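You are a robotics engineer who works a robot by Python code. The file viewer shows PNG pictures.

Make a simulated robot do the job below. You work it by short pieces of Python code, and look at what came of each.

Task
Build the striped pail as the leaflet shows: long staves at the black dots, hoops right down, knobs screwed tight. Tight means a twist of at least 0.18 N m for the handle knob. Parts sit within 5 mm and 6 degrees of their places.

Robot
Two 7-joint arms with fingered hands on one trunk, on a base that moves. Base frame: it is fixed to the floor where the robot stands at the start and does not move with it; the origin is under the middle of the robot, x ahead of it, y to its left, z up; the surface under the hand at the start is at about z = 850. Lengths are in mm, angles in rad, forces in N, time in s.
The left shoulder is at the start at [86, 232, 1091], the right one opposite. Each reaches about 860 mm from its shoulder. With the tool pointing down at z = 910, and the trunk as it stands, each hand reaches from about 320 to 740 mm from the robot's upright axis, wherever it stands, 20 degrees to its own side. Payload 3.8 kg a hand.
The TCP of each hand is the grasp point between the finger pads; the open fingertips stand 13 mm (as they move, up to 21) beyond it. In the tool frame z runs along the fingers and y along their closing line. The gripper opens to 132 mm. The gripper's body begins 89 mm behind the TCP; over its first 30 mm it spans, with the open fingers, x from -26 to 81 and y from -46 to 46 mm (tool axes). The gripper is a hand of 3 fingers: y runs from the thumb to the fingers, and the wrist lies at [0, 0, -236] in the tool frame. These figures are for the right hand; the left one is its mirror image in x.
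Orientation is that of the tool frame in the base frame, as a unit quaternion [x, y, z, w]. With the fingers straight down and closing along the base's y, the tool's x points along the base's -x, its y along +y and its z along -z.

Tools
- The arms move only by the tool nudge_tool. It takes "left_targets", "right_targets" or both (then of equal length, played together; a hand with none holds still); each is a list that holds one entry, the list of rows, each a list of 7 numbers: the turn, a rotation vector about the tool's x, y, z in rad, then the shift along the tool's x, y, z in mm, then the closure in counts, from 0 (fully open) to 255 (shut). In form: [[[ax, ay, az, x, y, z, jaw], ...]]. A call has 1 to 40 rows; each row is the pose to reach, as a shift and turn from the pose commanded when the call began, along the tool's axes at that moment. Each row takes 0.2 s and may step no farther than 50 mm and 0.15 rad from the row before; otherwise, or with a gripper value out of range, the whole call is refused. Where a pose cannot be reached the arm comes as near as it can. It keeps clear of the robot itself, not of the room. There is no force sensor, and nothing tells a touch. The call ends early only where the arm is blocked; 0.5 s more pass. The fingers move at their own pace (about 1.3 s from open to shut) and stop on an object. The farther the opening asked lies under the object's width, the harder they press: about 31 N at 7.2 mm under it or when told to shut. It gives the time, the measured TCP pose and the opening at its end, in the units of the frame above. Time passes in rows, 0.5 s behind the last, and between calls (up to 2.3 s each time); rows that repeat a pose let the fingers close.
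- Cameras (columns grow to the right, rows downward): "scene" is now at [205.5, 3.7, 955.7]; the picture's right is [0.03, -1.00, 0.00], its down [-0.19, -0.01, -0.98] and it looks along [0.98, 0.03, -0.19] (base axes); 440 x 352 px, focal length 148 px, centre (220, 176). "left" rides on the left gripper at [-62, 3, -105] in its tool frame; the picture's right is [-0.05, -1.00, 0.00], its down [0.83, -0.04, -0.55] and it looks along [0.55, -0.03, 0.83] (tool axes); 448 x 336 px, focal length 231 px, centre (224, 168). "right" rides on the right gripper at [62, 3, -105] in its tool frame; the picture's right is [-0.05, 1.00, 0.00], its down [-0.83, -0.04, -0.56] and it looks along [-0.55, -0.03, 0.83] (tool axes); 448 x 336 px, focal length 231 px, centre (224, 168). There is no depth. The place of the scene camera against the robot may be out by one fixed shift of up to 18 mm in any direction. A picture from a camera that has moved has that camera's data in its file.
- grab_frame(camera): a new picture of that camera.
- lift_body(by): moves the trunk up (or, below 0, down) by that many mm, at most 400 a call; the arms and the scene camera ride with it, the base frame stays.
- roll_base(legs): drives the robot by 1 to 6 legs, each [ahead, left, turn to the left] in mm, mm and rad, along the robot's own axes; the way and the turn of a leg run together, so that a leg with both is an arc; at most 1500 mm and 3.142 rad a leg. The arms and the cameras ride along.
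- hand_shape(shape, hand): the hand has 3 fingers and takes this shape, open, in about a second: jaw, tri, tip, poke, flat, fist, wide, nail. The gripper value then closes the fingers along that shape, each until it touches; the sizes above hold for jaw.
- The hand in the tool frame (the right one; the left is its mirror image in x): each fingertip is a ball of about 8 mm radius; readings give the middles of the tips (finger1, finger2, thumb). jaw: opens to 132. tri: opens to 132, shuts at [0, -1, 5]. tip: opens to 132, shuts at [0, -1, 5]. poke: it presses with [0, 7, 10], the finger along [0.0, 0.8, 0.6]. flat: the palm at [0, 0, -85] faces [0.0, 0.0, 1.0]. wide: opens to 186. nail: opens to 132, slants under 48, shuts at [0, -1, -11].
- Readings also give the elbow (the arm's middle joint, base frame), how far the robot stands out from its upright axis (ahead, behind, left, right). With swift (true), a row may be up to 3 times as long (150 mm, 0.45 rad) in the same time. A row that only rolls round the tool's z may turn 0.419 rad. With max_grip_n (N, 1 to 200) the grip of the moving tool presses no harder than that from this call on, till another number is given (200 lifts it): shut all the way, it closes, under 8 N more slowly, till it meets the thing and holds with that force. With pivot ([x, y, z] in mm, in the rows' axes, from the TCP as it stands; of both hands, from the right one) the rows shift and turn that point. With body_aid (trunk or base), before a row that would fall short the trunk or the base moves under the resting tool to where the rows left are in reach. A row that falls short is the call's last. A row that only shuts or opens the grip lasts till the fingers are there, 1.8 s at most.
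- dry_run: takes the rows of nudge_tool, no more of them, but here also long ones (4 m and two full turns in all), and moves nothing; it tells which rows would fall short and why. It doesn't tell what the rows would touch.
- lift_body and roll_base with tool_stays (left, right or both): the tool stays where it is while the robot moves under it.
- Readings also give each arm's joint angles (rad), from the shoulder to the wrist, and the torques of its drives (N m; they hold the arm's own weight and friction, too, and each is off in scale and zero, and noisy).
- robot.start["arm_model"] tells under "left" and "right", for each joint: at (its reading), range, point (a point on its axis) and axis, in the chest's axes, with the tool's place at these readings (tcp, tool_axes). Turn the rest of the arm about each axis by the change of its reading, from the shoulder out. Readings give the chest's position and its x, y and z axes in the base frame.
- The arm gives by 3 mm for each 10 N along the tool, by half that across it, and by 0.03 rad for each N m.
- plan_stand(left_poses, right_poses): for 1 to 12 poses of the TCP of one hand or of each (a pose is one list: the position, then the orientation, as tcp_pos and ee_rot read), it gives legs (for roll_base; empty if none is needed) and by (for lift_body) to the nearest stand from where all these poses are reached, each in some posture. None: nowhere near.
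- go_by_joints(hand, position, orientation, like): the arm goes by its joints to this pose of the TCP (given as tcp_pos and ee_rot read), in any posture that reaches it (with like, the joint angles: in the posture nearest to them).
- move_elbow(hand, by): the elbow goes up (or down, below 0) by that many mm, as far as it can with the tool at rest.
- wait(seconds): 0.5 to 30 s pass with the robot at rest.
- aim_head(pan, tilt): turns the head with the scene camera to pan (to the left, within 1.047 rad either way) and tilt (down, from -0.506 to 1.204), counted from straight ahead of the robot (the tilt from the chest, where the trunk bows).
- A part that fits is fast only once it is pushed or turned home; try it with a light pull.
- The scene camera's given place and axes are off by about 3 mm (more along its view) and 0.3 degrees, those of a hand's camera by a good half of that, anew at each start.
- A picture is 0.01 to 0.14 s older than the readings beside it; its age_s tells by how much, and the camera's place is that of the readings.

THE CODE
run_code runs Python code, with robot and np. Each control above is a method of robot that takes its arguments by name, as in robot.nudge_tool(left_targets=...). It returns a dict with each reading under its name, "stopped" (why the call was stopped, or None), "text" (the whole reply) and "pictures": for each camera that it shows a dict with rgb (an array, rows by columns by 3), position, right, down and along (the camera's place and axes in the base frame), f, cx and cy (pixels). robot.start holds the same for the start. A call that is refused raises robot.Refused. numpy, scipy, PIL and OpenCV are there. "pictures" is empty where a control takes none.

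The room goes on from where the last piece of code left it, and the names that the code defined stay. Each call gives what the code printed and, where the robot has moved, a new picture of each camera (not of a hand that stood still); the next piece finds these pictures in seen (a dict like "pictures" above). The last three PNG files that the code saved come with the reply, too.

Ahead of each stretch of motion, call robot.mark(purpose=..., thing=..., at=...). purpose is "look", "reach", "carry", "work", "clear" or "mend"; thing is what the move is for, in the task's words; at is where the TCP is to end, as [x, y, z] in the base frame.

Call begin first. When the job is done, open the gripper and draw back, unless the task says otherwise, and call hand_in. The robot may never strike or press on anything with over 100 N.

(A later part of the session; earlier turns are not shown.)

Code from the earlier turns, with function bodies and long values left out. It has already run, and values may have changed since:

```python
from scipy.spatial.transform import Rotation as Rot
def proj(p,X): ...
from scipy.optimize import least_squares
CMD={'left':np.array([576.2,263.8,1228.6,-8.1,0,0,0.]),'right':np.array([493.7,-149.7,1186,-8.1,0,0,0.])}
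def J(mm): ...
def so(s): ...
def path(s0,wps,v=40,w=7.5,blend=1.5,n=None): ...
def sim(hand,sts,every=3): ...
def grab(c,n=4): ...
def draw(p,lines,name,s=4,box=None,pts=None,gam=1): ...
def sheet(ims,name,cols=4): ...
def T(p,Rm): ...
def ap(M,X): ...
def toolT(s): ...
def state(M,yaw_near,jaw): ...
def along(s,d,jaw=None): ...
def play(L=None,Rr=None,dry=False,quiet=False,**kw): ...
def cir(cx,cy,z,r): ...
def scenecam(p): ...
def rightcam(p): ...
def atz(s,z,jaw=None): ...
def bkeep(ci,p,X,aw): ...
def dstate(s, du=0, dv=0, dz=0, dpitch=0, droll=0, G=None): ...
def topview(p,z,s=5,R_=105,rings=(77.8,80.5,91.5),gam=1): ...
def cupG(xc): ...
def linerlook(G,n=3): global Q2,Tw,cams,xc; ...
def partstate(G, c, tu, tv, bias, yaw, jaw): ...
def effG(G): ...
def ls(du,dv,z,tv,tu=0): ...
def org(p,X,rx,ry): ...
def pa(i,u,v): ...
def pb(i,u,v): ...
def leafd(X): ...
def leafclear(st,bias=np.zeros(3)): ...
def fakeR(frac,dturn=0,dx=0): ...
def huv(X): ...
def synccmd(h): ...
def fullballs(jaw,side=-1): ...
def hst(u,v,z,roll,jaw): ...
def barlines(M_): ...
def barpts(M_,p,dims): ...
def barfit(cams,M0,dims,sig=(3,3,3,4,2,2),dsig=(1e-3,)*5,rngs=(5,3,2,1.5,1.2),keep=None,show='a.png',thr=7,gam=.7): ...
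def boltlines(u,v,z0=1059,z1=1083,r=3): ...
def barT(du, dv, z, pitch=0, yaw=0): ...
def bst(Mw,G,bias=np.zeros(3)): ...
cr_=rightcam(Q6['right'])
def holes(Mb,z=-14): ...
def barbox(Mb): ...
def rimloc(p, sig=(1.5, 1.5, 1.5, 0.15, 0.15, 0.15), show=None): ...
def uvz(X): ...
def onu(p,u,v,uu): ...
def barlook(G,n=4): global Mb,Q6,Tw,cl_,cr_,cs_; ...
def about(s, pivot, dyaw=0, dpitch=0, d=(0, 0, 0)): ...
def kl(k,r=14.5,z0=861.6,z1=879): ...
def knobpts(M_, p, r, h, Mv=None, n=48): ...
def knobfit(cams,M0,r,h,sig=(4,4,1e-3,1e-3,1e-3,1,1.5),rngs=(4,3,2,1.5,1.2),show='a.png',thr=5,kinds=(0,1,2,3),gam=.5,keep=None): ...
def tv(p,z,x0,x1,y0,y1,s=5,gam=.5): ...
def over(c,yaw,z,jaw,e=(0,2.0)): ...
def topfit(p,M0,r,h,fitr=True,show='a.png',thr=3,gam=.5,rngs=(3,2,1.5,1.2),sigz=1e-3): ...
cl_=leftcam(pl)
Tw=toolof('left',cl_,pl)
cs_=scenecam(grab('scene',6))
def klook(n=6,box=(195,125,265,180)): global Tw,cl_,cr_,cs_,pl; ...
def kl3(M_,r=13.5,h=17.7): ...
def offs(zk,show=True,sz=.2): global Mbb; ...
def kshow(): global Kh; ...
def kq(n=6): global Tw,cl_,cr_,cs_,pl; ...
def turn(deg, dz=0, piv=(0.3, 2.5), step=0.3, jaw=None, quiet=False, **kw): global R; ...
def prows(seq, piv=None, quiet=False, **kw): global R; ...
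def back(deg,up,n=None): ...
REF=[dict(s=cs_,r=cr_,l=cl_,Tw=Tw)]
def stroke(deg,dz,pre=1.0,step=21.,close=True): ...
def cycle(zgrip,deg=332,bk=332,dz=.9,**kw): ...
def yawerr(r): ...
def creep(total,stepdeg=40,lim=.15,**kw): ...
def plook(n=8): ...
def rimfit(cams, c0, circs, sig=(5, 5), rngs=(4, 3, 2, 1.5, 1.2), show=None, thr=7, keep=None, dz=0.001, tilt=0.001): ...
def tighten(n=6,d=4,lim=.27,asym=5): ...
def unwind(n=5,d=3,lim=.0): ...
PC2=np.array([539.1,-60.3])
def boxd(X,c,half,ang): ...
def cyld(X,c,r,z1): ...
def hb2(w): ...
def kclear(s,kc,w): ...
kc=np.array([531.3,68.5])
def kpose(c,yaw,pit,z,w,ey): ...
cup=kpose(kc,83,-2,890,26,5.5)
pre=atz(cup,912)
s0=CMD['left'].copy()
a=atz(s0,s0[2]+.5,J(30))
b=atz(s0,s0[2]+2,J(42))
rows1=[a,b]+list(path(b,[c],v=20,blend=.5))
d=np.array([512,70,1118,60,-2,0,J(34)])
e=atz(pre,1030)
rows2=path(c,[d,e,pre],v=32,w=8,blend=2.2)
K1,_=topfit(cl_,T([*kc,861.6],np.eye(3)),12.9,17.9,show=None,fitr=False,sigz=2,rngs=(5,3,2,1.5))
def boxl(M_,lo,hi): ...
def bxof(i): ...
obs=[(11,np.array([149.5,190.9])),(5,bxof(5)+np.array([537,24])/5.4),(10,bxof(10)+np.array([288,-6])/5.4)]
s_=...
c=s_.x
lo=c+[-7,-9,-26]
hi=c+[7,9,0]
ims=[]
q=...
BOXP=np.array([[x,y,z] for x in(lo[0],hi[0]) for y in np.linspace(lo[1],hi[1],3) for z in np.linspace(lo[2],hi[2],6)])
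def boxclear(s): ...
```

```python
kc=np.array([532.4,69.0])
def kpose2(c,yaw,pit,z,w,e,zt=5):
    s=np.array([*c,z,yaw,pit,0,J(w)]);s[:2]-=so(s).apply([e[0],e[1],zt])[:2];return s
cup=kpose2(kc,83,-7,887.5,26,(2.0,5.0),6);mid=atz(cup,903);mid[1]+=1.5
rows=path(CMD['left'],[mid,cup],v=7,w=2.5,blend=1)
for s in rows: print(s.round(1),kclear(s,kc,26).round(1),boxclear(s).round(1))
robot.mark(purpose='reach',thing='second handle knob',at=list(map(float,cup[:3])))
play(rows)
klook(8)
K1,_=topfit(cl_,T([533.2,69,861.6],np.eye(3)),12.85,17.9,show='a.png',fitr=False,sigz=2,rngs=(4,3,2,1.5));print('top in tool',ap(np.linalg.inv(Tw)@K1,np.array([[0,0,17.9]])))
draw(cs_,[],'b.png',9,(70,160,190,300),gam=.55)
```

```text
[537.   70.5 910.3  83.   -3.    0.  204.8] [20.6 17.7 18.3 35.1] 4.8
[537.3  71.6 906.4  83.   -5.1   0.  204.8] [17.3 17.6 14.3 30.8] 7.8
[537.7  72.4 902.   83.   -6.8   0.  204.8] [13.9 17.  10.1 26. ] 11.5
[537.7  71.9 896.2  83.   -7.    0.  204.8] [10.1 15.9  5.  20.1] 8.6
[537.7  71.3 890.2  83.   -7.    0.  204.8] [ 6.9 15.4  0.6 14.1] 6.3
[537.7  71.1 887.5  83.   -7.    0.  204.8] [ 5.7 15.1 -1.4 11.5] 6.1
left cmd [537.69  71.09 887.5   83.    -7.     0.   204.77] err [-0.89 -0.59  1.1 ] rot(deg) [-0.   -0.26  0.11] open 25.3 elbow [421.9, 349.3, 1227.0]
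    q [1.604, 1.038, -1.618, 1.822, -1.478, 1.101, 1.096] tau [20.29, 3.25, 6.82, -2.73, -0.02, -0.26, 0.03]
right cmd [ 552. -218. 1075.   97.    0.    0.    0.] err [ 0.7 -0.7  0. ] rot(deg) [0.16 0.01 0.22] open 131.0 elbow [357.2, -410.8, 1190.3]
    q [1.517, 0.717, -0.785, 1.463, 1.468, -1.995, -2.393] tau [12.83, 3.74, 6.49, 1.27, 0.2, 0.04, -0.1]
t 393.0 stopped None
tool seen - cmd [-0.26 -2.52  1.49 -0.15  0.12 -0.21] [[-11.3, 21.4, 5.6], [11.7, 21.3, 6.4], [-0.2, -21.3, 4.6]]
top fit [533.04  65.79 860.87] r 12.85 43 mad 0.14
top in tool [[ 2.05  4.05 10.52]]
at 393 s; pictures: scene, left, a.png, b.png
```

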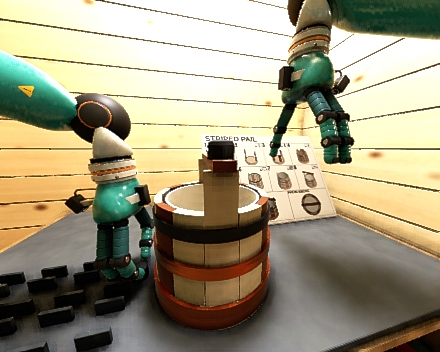

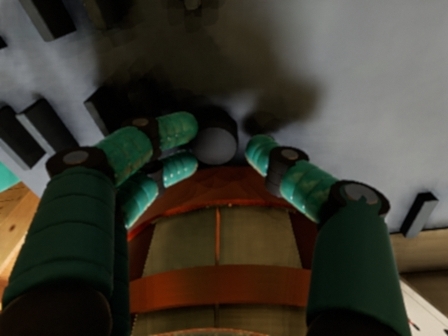

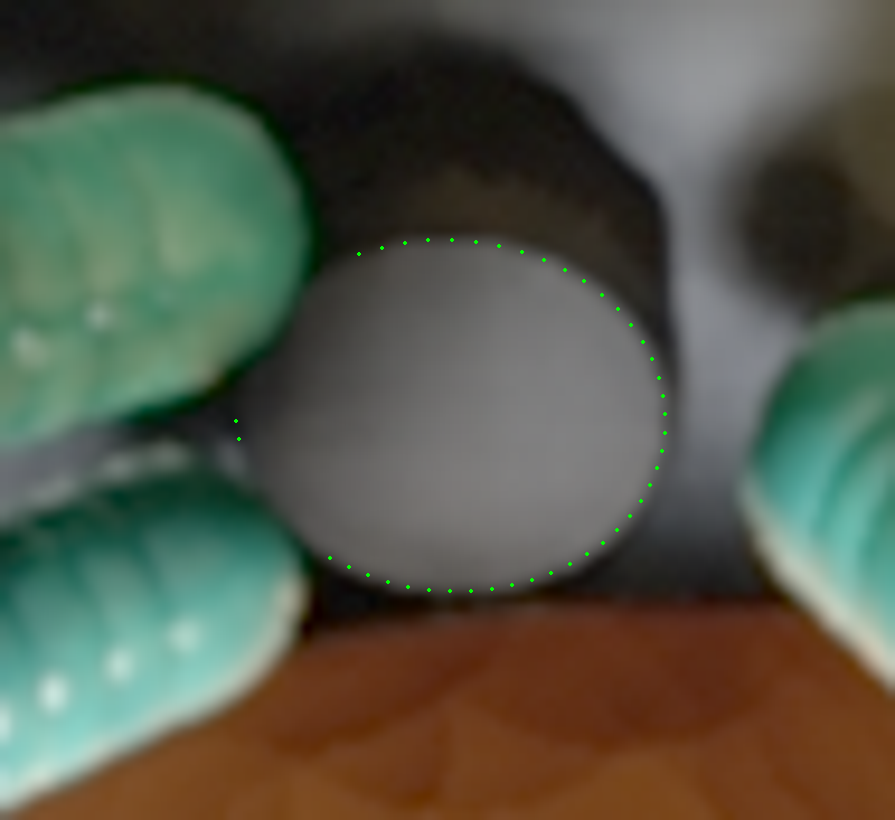

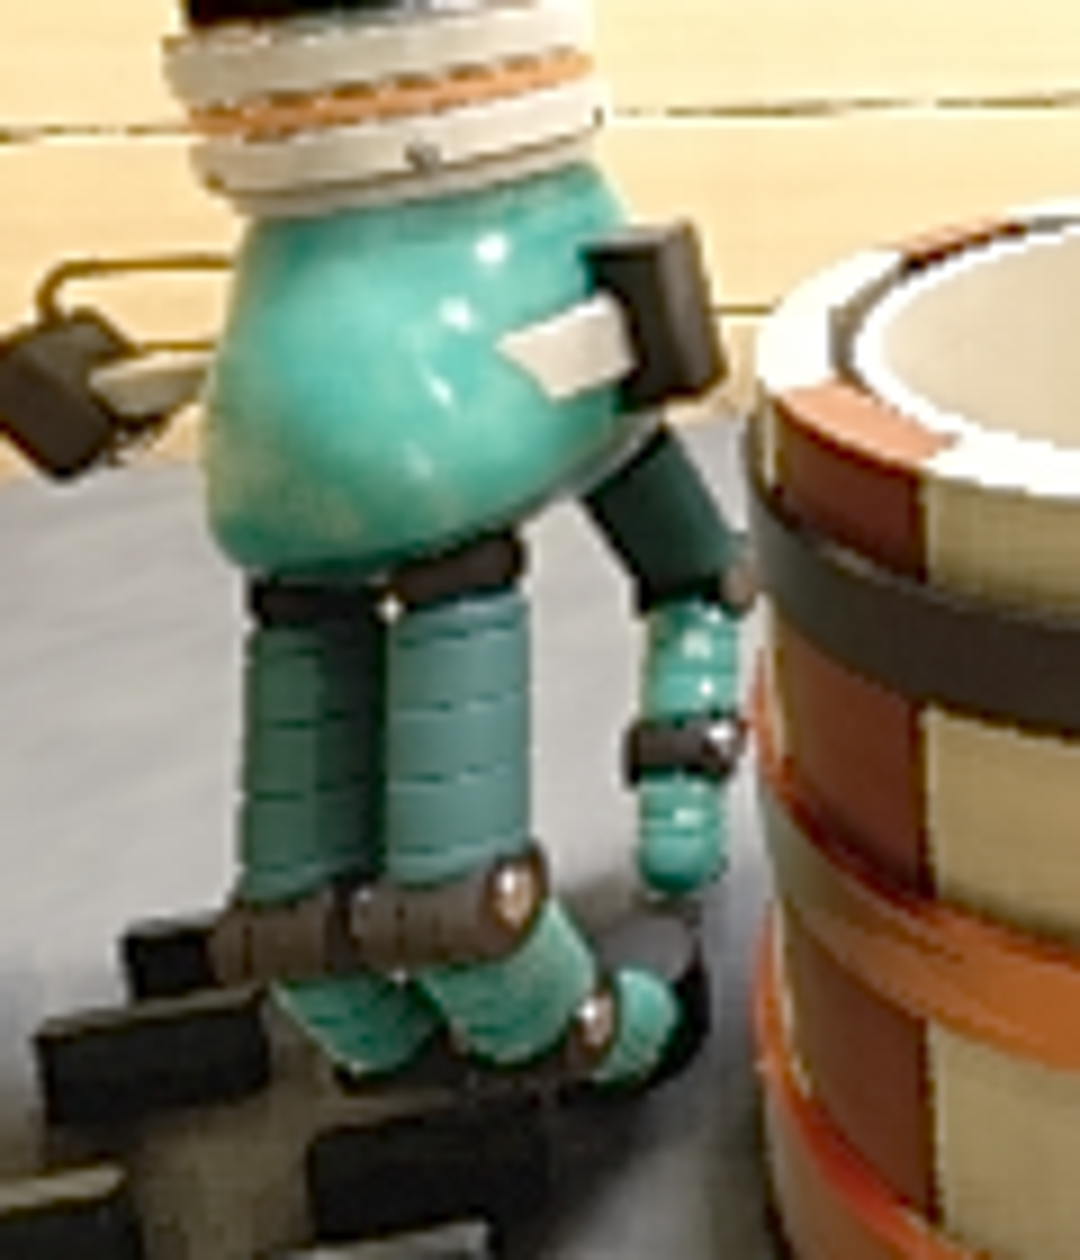

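```python
k_a=kc+[5,1];k_b=kc+[13,7];k_c=kc+[21,15]
w=[kpose2(k_a,85,-7,886.3,26,(2,5),6),kpose2(k_b,94,-5,885.5,26,(1.5,5),6),kpose2(k_c,103,-3,885.5,26,(1,5),6)]
rows=path(CMD['left'],w,v=4.5,w=4.5,blend=1);last=rows[-1].copy();last[6]=J(36);l2=last.copy();l2[6]=J(43);rows=np.vstack([rows,last,l2])
for s in rows: print(s.round(1),kclear(s,kc+100,132*(1-s[6]/255)).round(1)[[0,1,3]],boxclear(s).round(1))
robot.mark(purpose='work',thing='second handle knob',at=list(map(float,l2[:3])))
play(rows)
klook(8)
K1,_=topfit(cl_,T(np.r_[ap(Tw,np.array([[1,5,8.]]))[0,:2],861.6],np.eye(3)),12.85,17.9,show='a.png',fitr=False,sigz=1,rngs=(7,5,3,2,1.5));kt=ap(np.linalg.inv(Tw)@K1,np.array([[0,0,17.9]]))[0];print('top in tool',kt)
```

```text
[539.7  71.6 887.   83.8  -7.    0.  204.8] [ 6.9 14.9 11. ] 6.7
[543.6  73.1 886.2  86.3  -6.7   0.  204.8] [ 9.2 14.8 10.2] 8.4
[547.   75.8 885.8  90.2  -5.8   0.  204.8] [10.9 15.6 10. ] 9.4
[550.4  78.6 885.5  94.2  -5.    0.  204.8] [12.9 16.5  9.9] 10.1
[553.5  81.7 885.5  97.7  -4.2   0.  204.8] [14.9 17.1 10. ] 11.7
[556.5  84.9 885.5 101.3  -3.4   0.  204.8] [17.  17.7 10.2] 13.8
[558.   86.4 885.5 103.   -3.    0.  204.8] [18.1 17.3 10.3] 15.0
[558.   86.4 885.5 103.   -3.    0.  185.5] [15.1 17.2 10.3] 15.0
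[558.   86.4 885.5 103.   -3.    0.  171.9] [12.6 17.1 10.3] 15.0
left cmd [557.98  86.4  885.5  103.    -3.     0.   171.93] err [-1.08 -0.6   2.4 ] rot(deg) [-0.39 -0.36 -0.15] open 43.6 elbow [423.8, 349.1, 1228.2]
    q [1.62, 1.019, -1.641, 1.765, -1.504, 1.141, 1.421] tau [21.19, 3.98, 6.83, -2.52, 0.01, -0.07, 0.0]
right cmd [ 552. -218. 1075.   97.    0.    0.    0.] err [ 0.8 -0.7 -0.1] rot(deg) [0.16 0.01 0.22] open 131.0 elbow [353.8, -409.3, 1185.5]
    q [1.517, 0.717, -0.785, 1.463, 1.468, -1.995, -2.393] tau [13.18, 3.82, 7.17, 1.74, 0.23, -0.02, -0.09]
t 395.5 stopped None
tool seen - cmd [ 0.44 -0.69  2.77 -0.35 -0.31 -0.38] [[-12.0, 28.6, 5.0], [11.6, 29.1, 5.2], [0.0, -29.8, 4.2]]
top fit [556.73  79.64 861.84] r 12.85 57 mad 0.16
top in tool [5.06 3.03 8.82]
at 396 s; pictures: scene, left, a.png
```

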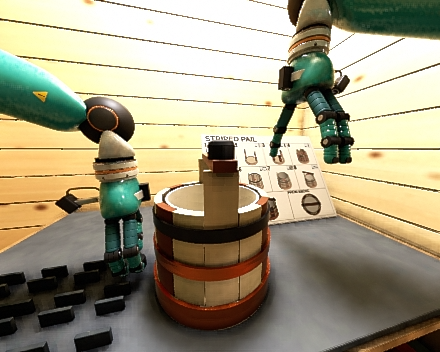

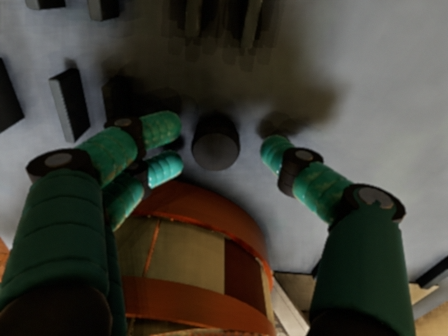

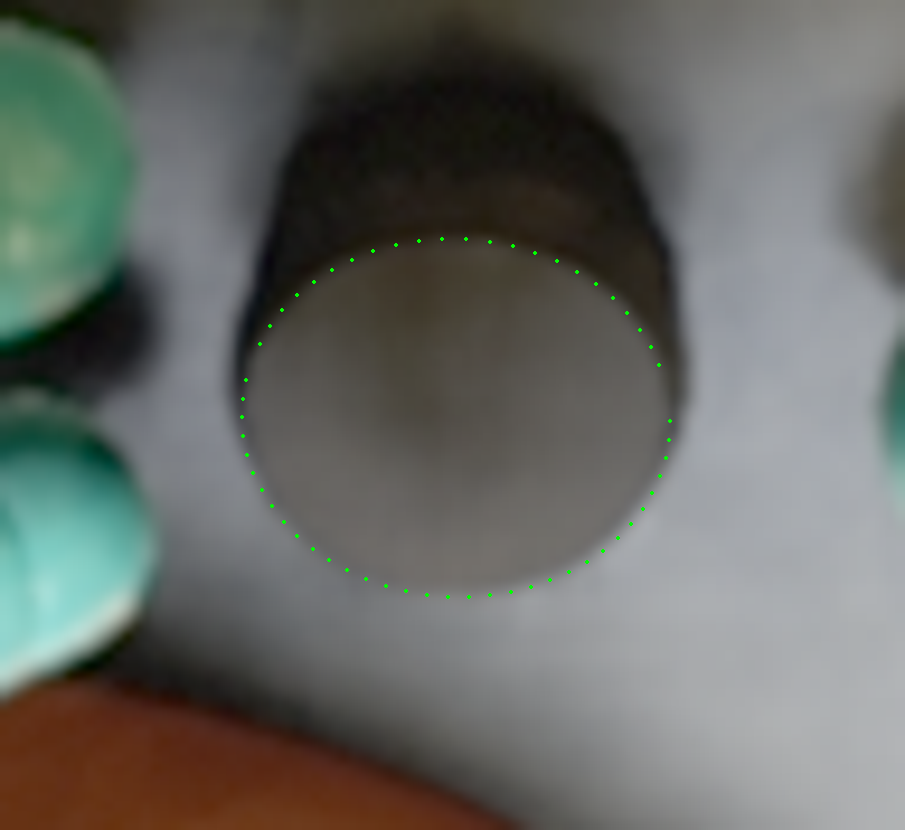

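```python
kc=np.array([556.3,80.5]);g=kpose2(kc,103,-1.2,876.3,43,(0,2.3),4)
rows=path(CMD['left'],[atz(g,881),g],v=4,w=2,blend=.8)
for s in rows: print(s.round(1),kclear(s,kc,43).round(1),boxclear(s).round(1))
robot.mark(purpose='reach',thing='second handle knob',at=list(map(float,g[:3])))
play(rows,quiet=True);klook(6)
K1,_=topfit(cl_,K1,12.85,17.9,show=None,fitr=False,sigz=1,rngs=(5,3,2,1.5));kt=(np.linalg.inv(Tw)@K1)[:3,3];print('base in tool',kt)
if abs(kt[0])<2 and abs(kt[1]-2.5)<3 and 14.5<kt[2]<18.3:
    s=CMD['left'].copy();play([atz(s,s[2],J(30)),atz(s,s[2],J(22)),atz(s,s[2],255)],max_grip_n=12);klook(6)
    K1,_=topfit(cl_,K1,12.85,17.9,show='a.png',fitr=False,sigz=1);print('base in tool',(np.linalg.inv(Tw)@K1)[:3,3])
```

```text
[558.1  84.8 884.1 103.   -2.5   0.  171.9] [12.  15.1  6.2  9. ] 12.5
[558.4  82.  881.7 103.   -1.5   0.  171.9] [10.8 11.5  7.5  6.8] 8.3
[558.5  81.1 878.4 103.   -1.2   0.  171.9] [ 8.9 10.4  7.9  3.6] 6.9
[558.5  81.1 876.3 103.   -1.2   0.  171.9] [ 7.8 10.4  7.9  1.4] 6.9
tool seen - cmd [-0.16 -0.4   2.03 -0.09 -0.21 -0.33] [[-12.0, 28.6, 5.0], [11.4, 29.5, 5.2], [0.0, -29.8, 4.2]]
top fit [556.53  79.62 860.48] r 12.85 52 mad 0.19
base in tool [ 0.2   2.13 17.84]
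left cmd [558.52  81.1  876.3  103.    -1.2    0.   255.  ] err [-1.12 -1.3   0.4 ] rot(deg) [-0.21 -0.54  0.08] open 26.2 elbow [431.7, 332.8, 1223.3]
    q [1.62, 0.976, -1.653, 1.737, -1.517, 1.159, 1.44] tau [21.84, 3.83, 6.66, -2.71, -0.03, -0.06, 0.03]
right cmd [ 552. -218. 1075.   97.    0.    0.    0.] err [ 0.8 -0.7 -0.1] rot(deg) [0.16 0.01 0.22] open 131.0 elbow [353.8, -409.3, 1185.5]
    q [1.517, 0.717, -0.785, 1.463, 1.468, -1.995, -2.393] tau [13.09, 4.11, 6.96, 1.39, 0.2, -0.02, -0.11]
t 398.3 stopped None
tool seen - cmd [-0.23 -0.11  1.94 -0.1  -0.23 -0.34] [[-12.0, 20.3, 4.5], [12.3, 19.0, 4.2], [0.4, -16.8, 1.7]]
top fit [555.13  79.16 860.12] r 12.85 30 mad 0.1
base in tool [ 0.63  3.6  18.12]
at 398 s; pictures: scene, left, a.png
```

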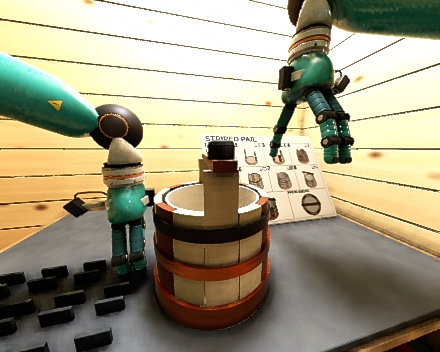

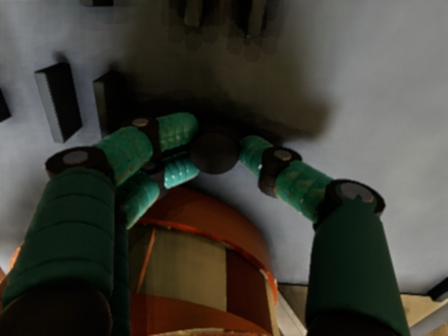

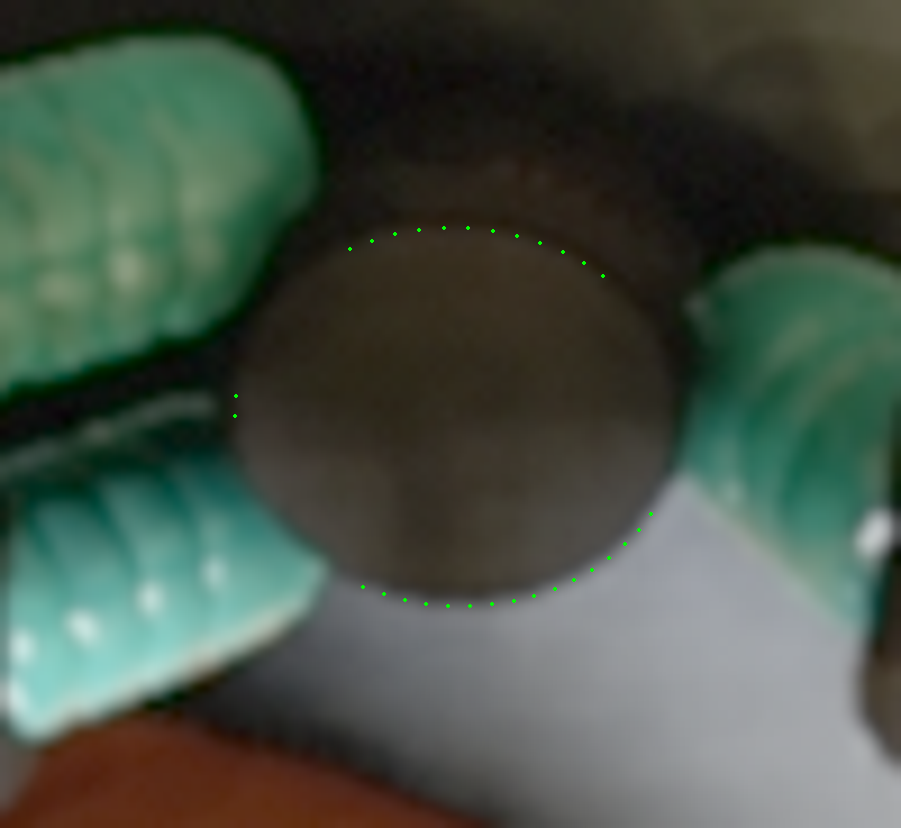

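```python
cr_=rightcam(grab('right',8));cs_=scenecam(grab('scene',8))
def pailmodel(nb,fb):
    d=(fb-nb)/np.linalg.norm(fb-nb);ang=np.degrees(np.arctan2(d[1],d[0]));M_=T(np.r_[(nb+fb)/2,1070.8],Rot.from_euler('z',ang,degrees=True))
    L_=barlines(M_)+barlines(M_@T([0,0,-11.7],np.eye(3)))
    L_+=[(cir(*fb,z,2.9),(0,255,255)) for z in(1070.8,1083)]+kl3(T(np.r_[nb,1070.8],np.eye(3)),13,17.9)
    return M_,L_
nb=np.array([453.6,-65.5]);fb=np.array([625,-58.5]);Mh,L_=pailmodel(nb,fb)
sheet([draw(cr_,l_,None,9,(105,265,180,336),gam=.7) for l_ in(L_,[])],'a.png',2)
sheet([draw(cs_,l_,None,12,(192,132,250,185),gam=.6) for l_ in(L_,[])],'b.png',2)
draw(cr_,L_,'c.png',5.5,(105,230,350,336),gam=.7)
```

```text
at 398 s; pictures: a.png, b.png, c.png
```

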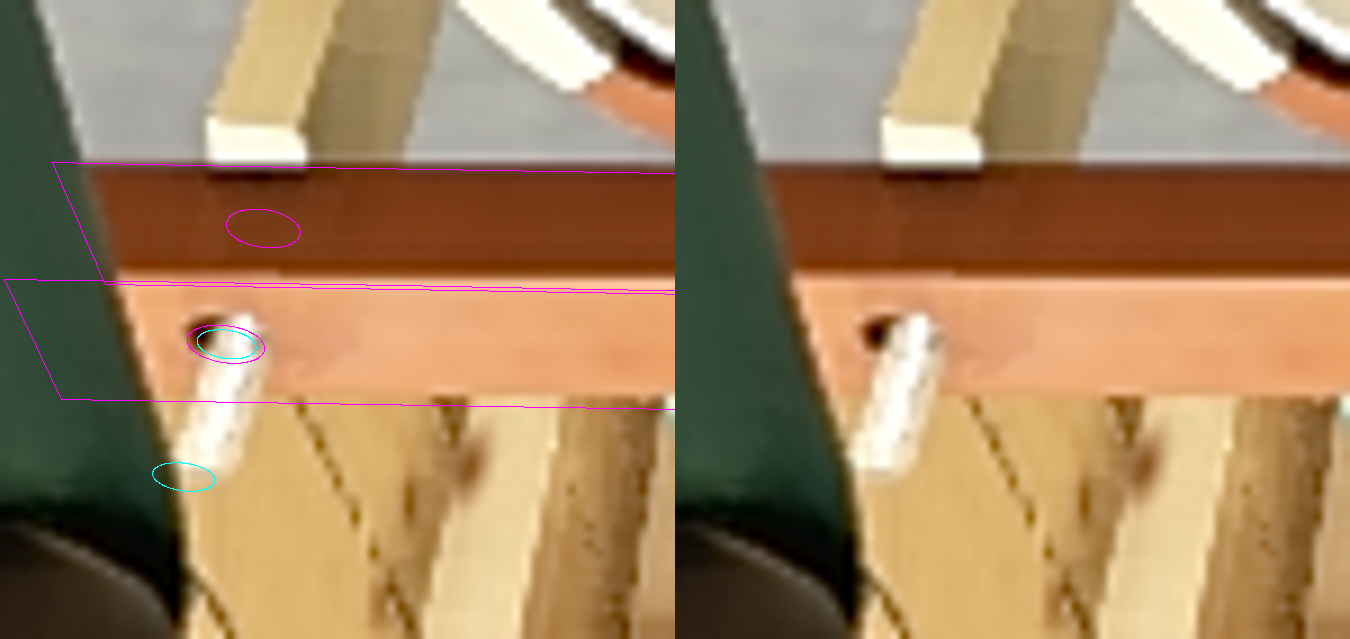

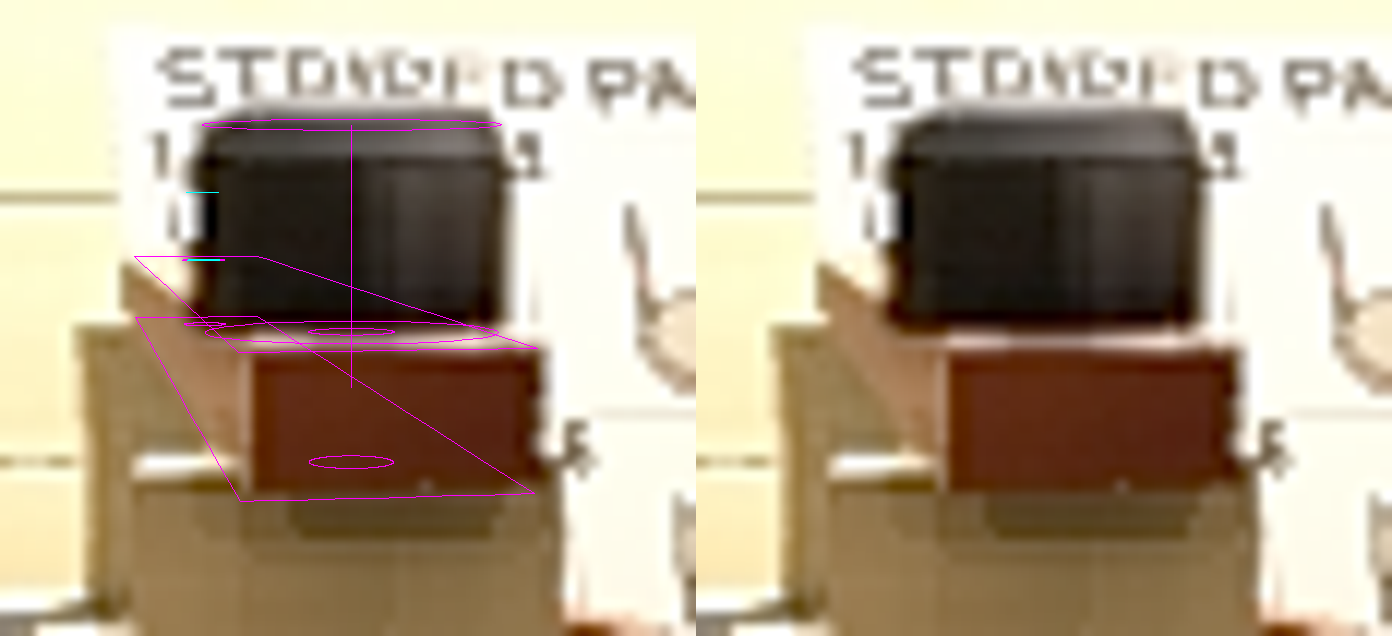

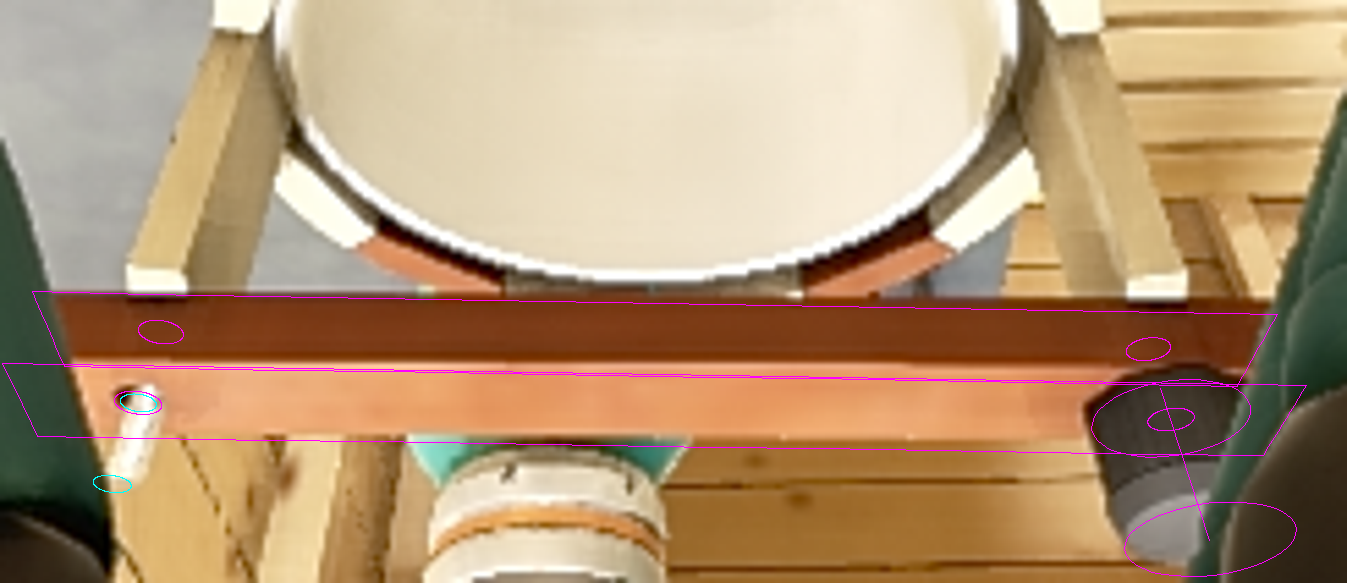

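```python
s0=CMD['left'].copy();fb=np.array([624.2,-56.8]);Y1=192.
tgt=over(fb+[1,1],Y1,1138,255,e=(.3,3.0))
w0=atz(s0,886);w0[1]+=1.5
w1=np.array([563,100,935,108,-1,0,255.]);w2=np.array([590,92,1070,142,0,0,255.]);w3=np.array([618,15,1140,176,0,0,255.])
rows=path(s0,[w0,w1,w2,w3,tgt],v=36,w=8,blend=2)
rows=np.vstack([atz(s0,880),rows])
for s in rows[::2]: print(s.round(1),kclear(s,kc+300,24).round(1)[[0,1,3]],boxclear(s).round(1))
sim('left',rows,6)
robot.mark(purpose='carry',thing='second handle knob',at=list(map(float,atz(tgt,1090)[:3])))
play(rows);klook(8);REF.append(dict(s=cs_,r=cr_,l=cl_,Tw=Tw))
GK=T([0.6,3.3,17.6],Rot.from_euler('x',180,degrees=True))
Kh,_=topfit(cl_,Tw@GK,12.85,17.9,show=None,fitr=False,sigz=1);print('in tool',(np.linalg.inv(Tw)@Kh)[:3,3]);GK=np.linalg.inv(Tw)@Kh
Mh,L_=pailmodel(nb,fb)
sheet([draw(cl_,l_,None,7,(170,10,270,190),gam=.6) for l_ in(L_+kl3(Kh,13,17.9),[])],'a.png',2)
draw(cs_,L_+kl3(Kh,13,17.9),'b.png',12,(175,105,255,180),gam=.6)
```

```text
[558.5  81.1 880.  103.   -1.2   0.  255. ] [16.2 10.6  5.1] 6.9
[560.6  90.  906.5 105.3  -1.1   0.  255. ] [33.8 18.2 31.7] 20.2
[569.7  98.  968.4 116.4  -0.8   0.  255. ] [86.4 23.  93.6] 69.2
[ 581.7   94.4 1028.7  131.6   -0.3    0.   255. ] [146.2  38.8 154. ] 127.7
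[ 594.    80.4 1079.1  146.8   -0.     0.   255. ] [198.   67.2 204.5] 177.1
[ 606.5   46.7 1111.2  162.     0.     0.   255. ] [236.8  90.  236.6] 206.0
[ 617.8    6.9 1136.5  177.2    0.     0.   255. ] [271.9 114.5 261.9] 229.9
[ 623.5  -44.8 1138.2  190.1    0.     0.   255. ] [286.6 116.2 263.6] 231.0
0 [558.52  81.1  880.   103.    -1.2    0.   255.  ] [ 1.62  0.97 -1.65  1.72 -1.5   1.17  1.43] 0.0 0.0 [ 430.33  334.02 1224.62]
6 [ 581.74   94.45 1028.69  131.6    -0.31    0.    255.  ] [ 1.86  1.06 -1.58  1.64 -1.27  1.43  1.79] 0.0 0.0 [ 412.05  340.06 1297.53]
12 [ 617.81    6.86 1136.48  177.2     0.      0.    255.  ] [ 2.08  0.76 -1.6   1.16 -1.1   1.62  2.47] 0.0 0.0 [ 423.45  232.27 1343.71]
15 [ 624.28  -52.93 1138.    192.      0.      0.    255.  ] [ 2.11  0.55 -1.62  0.93 -1.07  1.64  2.7 ] 0.0 0.0 [ 424.55  166.73 1338.36]
left cmd [ 624.28  -52.93 1138.    192.      0.      0.    255.  ] err [-1.88 -0.87  1.  ] rot(deg) [-0.31 -0.38  0.17] open 25.0 elbow [421.7, 173.7, 1343.3]
    q [2.105, 0.571, -1.62, 0.956, -1.061, 1.627, 2.716] tau [25.12, 4.91, 5.04, -5.1, -0.07, -0.13, 0.02]
right cmd [ 552. -218. 1075.   97.    0.    0.    0.] err [ 0.9 -0.6 -0.1] rot(deg) [0.16 0.01 0.22] open 131.0 elbow [355.7, -407.7, 1193.9]
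    q [1.513, 0.716, -0.789, 1.457, 1.466, -1.991, -2.396] tau [12.65, 3.82, 6.8, 1.37, 0.29, 0.04, -0.09]
t 401.9 stopped None
tool seen - cmd [-2.01 -0.94  2.39 -0.01 -0.22  0.71] [[-12.5, 19.3, 5.3], [12.3, 19.0, 4.2], [0.4, -17.9, 3.3]]
top fit [ 623.66  -57.39 1122.74] r 12.85 41 mad 0.13
in tool [ 0.55  3.51 17.7 ]
at 402 s; pictures: scene, left, a.png, b.png
```

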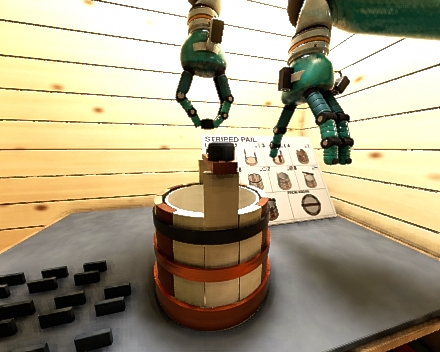

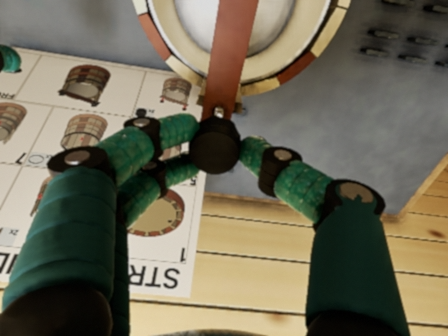

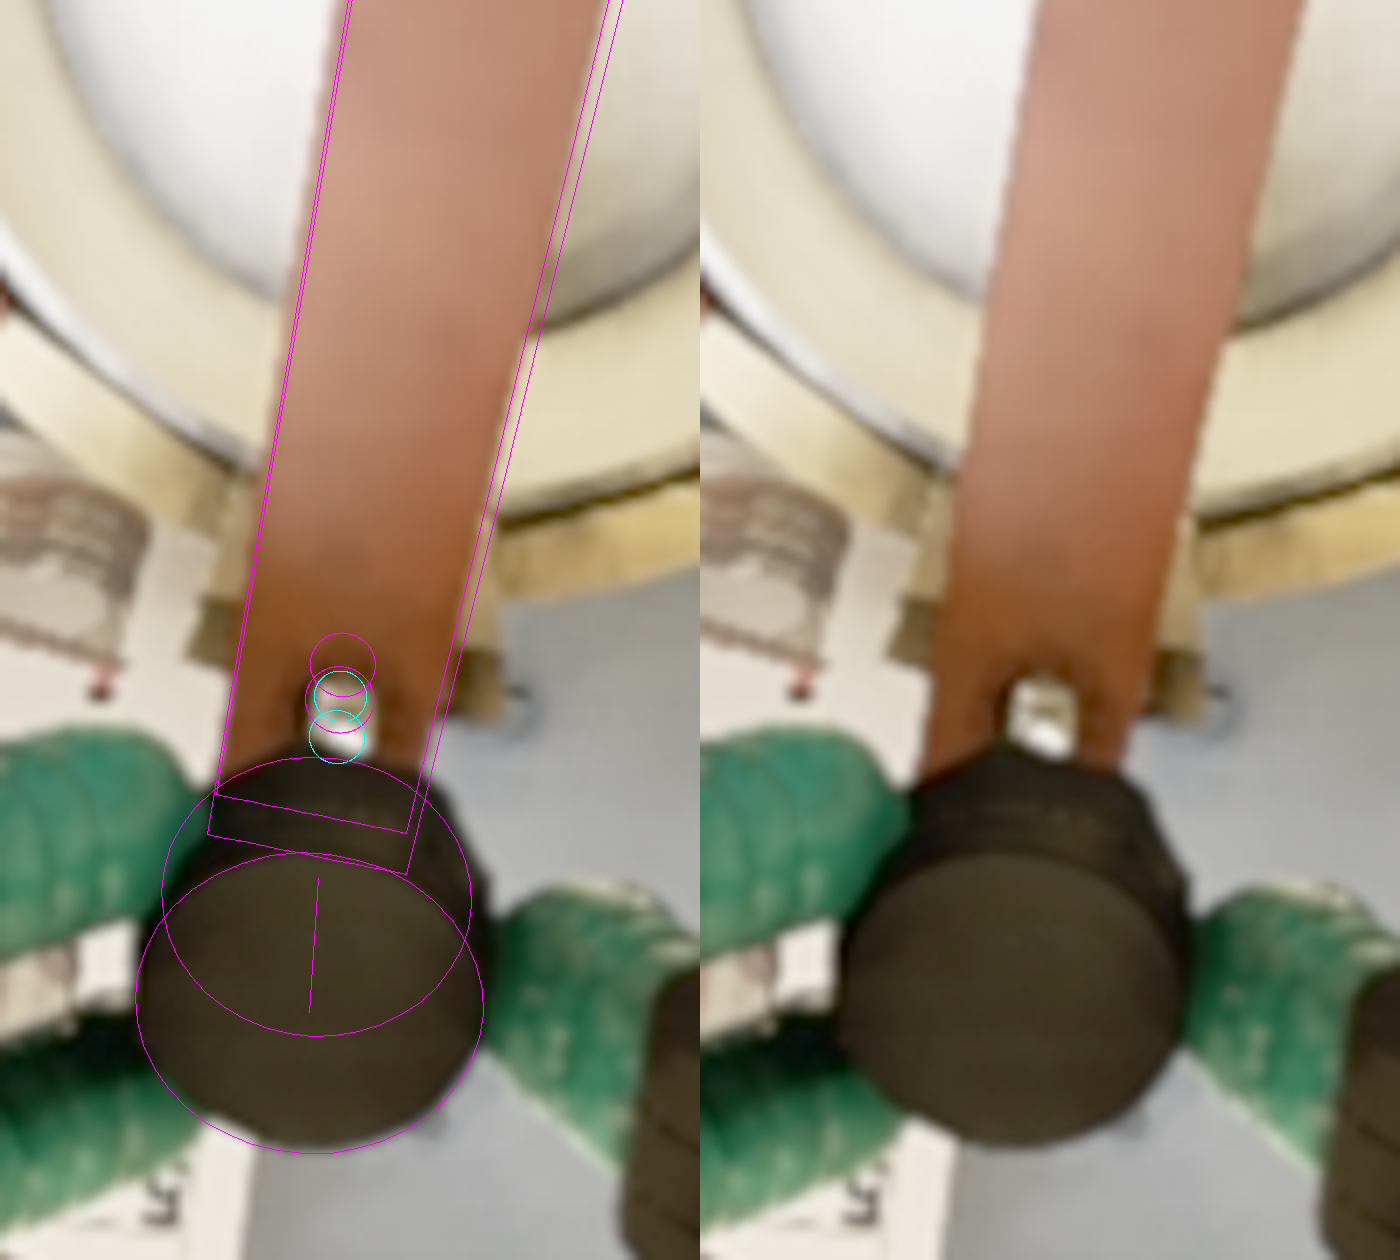

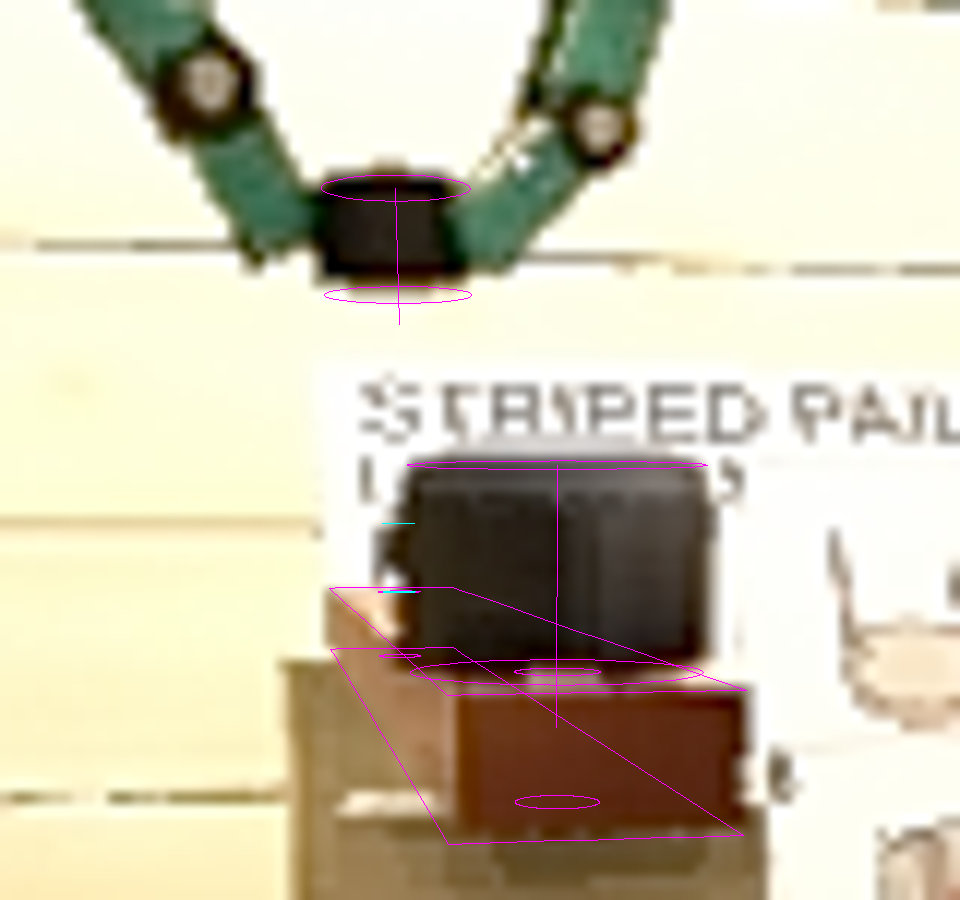

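```python
s0=CMD['left'].copy();s1=s0.copy();s1[:3]+=[1.8,.5,-39]
play(path(s0,[atz(s1,1115),s1],v=13,blend=1))
fb=np.array([624.6,-56.4])
def fshow():
    global Kh
    klook(8);Kh,_=topfit(cl_,Tw@GK,12.85,17.9,show=None,fitr=False,sigz=1);print('in tool',(np.linalg.inv(Tw)@Kh)[:3,3],'bolt',fb)
    Mh,L_=pailmodel(nb,fb);L_=L_+kl3(Kh,13.3,17.9)
    sheet([draw(cl_,l_,None,7,(170,60,270,190),gam=.5) for l_ in(L_,[])],'a.png',2)
    sheet([draw(cs_,l_,None,13,(185,122,238,175),gam=.6) for l_ in(L_,[])],'b.png',2)
    sheet([draw(cr_,l_,None,9.5,(100,268,172,336),gam=.6) for l_ in(L_,[])],'c.png',2)
fshow()
```

```text
left cmd [ 626.08  -52.43 1099.    192.      0.      0.    255.  ] err [-2.58 -0.67  0.9 ] rot(deg) [-0.52 -0.52  0.17] open 24.7 elbow [432.4, 180.1, 1325.4]
    q [2.053, 0.581, -1.635, 1.026, -1.089, 1.55, 2.744] tau [24.37, 4.84, 5.22, -5.26, 0.02, -0.11, -0.01]
right cmd [ 552. -218. 1075.   97.    0.    0.    0.] err [ 0.8 -0.7 -0.1] rot(deg) [0.16 0.01 0.22] open 131.0 elbow [355.7, -407.7, 1193.9]
    q [1.513, 0.716, -0.787, 1.457, 1.468, -1.991, -2.396] tau [13.23, 3.92, 6.56, 1.31, 0.24, -0.01, -0.11]
t 403.3 stopped None
tool seen - cmd [-2.8  -1.8   3.24 -0.04 -0.17  0.66] [[-12.5, 19.3, 5.3], [12.3, 19.0, 4.2], [0.4, -17.9, 3.3]]
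top fit [ 624.63  -57.85 1084.44] r 12.85 38 mad 0.17
in tool [ 0.51  3.62 17.84] bolt [624.6 -56.4]
at 403 s; pictures: scene, left, a.png, b.png, c.png
```

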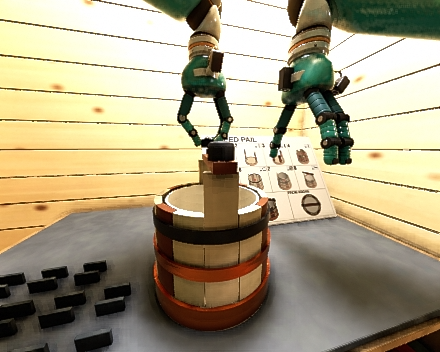

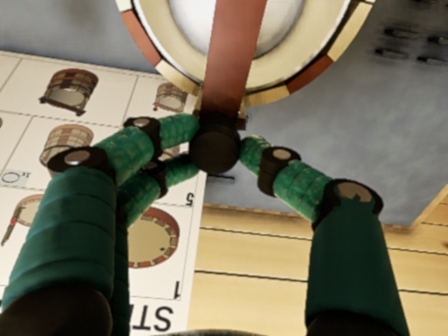

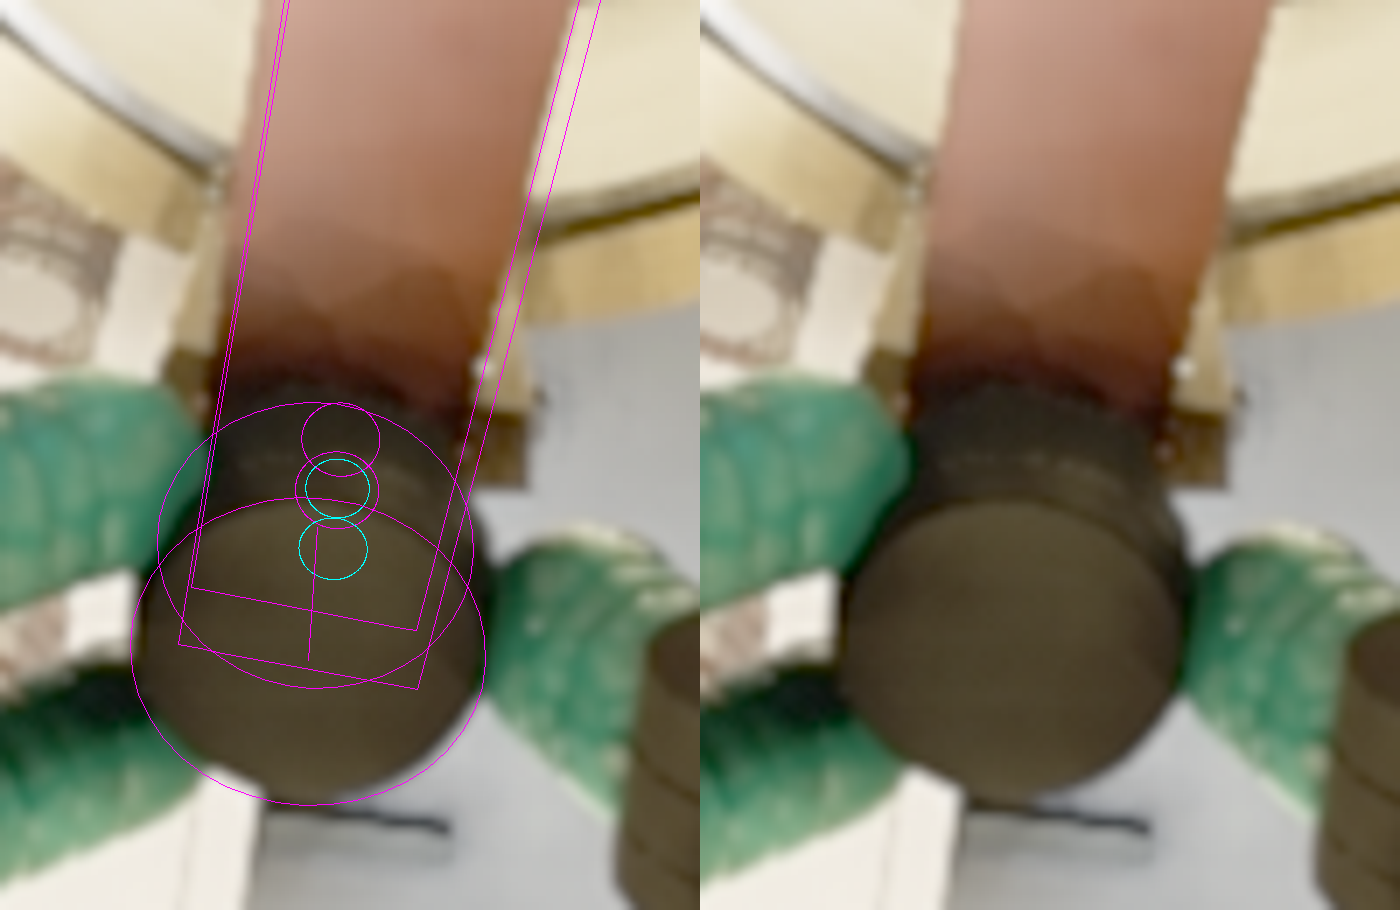

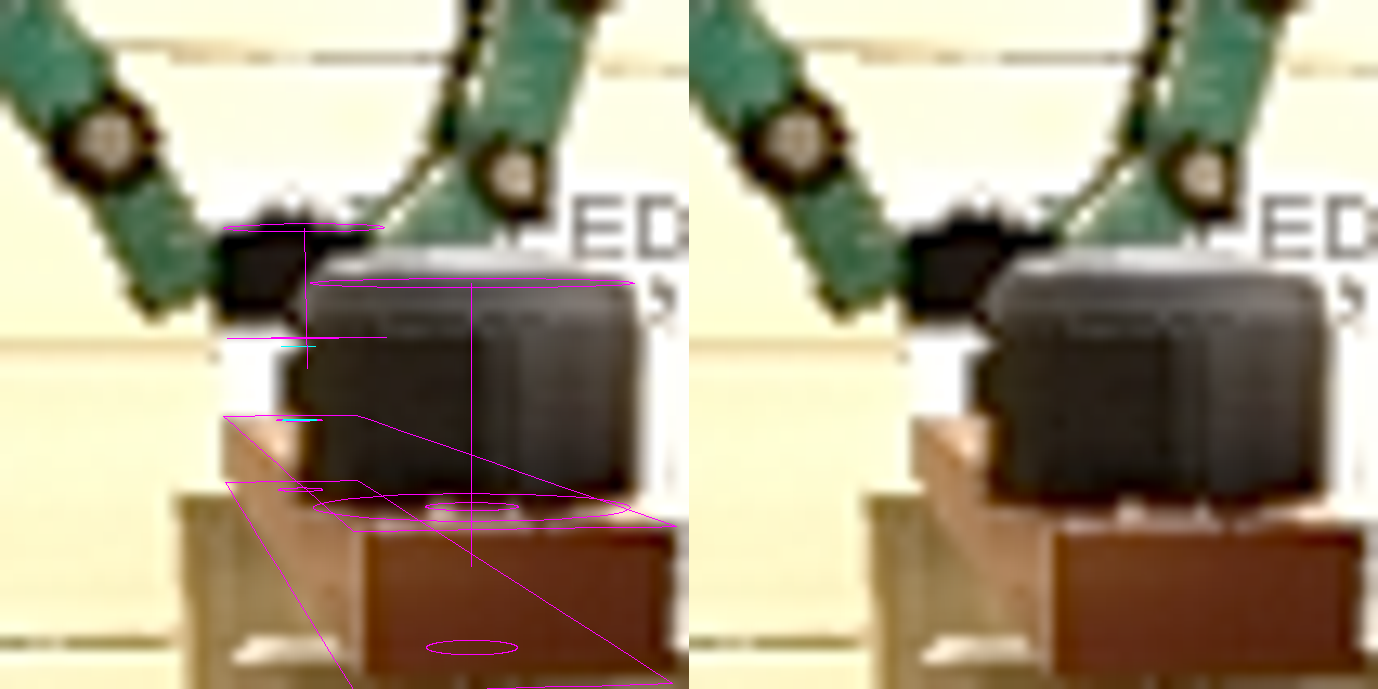

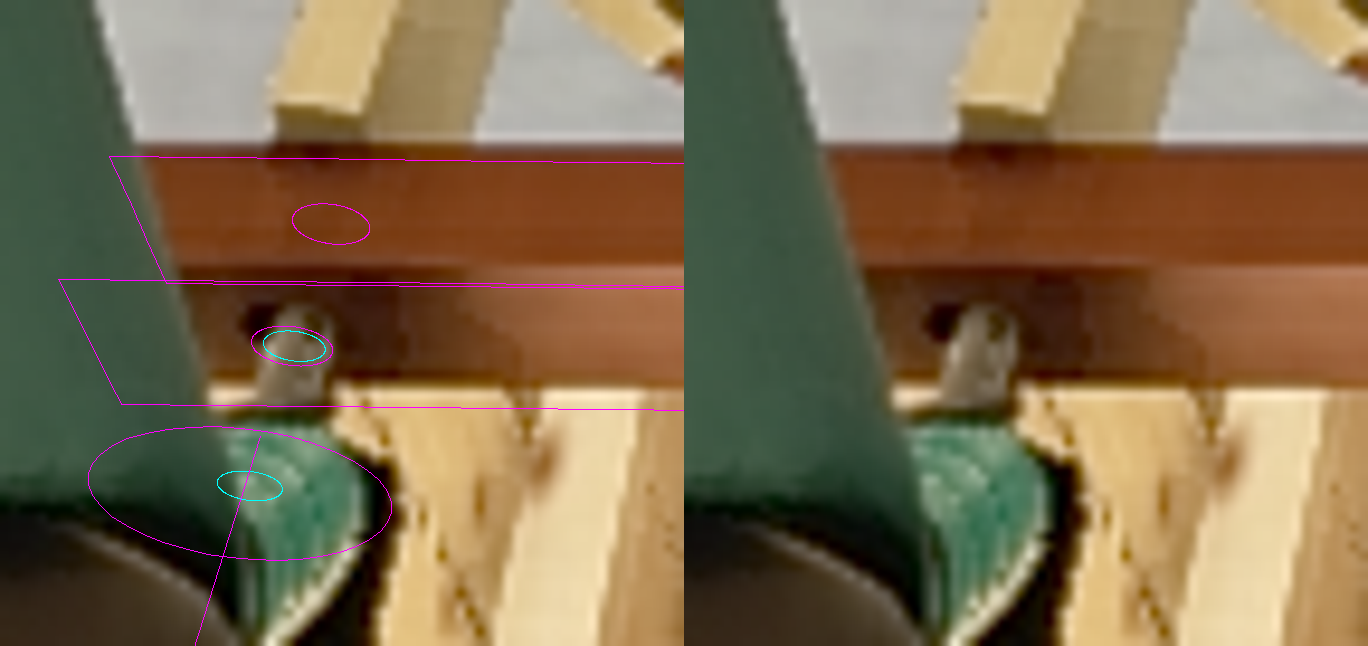

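```python
s1=along(CMD['left'],-7.5)
robot.mark(purpose='work',thing='second handle knob',at=list(map(float,along(CMD['left'],-12)[:3])))
play([along(CMD['left'],d) for d in(-2.5,-4.5,-6,-7.5)]);fshow()
```

```text
left cmd [ 626.08  -52.43 1091.5   192.      0.      0.    255.  ] err [-2.18  0.13  1.7 ] rot(deg) [-0.52 -0.52  0.17] open 24.7 elbow [431.4, 180.7, 1323.1]
    q [2.044, 0.583, -1.639, 1.038, -1.093, 1.536, 2.749] tau [24.15, 4.42, 5.4, -5.01, -0.04, -0.2, 0.04]
right cmd [ 552. -218. 1075.   97.    0.    0.    0.] err [ 0.8 -0.6 -0.1] rot(deg) [0.16 0.01 0.22] open 131.0 elbow [355.7, -407.7, 1193.9]
    q [1.513, 0.716, -0.787, 1.457, 1.468, -1.991, -2.396] tau [13.3, 4.16, 6.79, 1.34, 0.18, -0.06, -0.1]
t 404.3 stopped None
tool seen - cmd [-2.67 -0.79  2.66 -0.04 -0.19  0.65] [[-12.5, 19.3, 5.3], [12.3, 19.0, 4.2], [0.4, -17.9, 3.3]]
top fit [ 624.96  -56.64 1075.86] r 12.85 40 mad 0.12
in tool [ 0.74  3.46 18.35] bolt [624.6 -56.4]
at 404 s; pictures: scene, left, a.png, b.png, c.png
```

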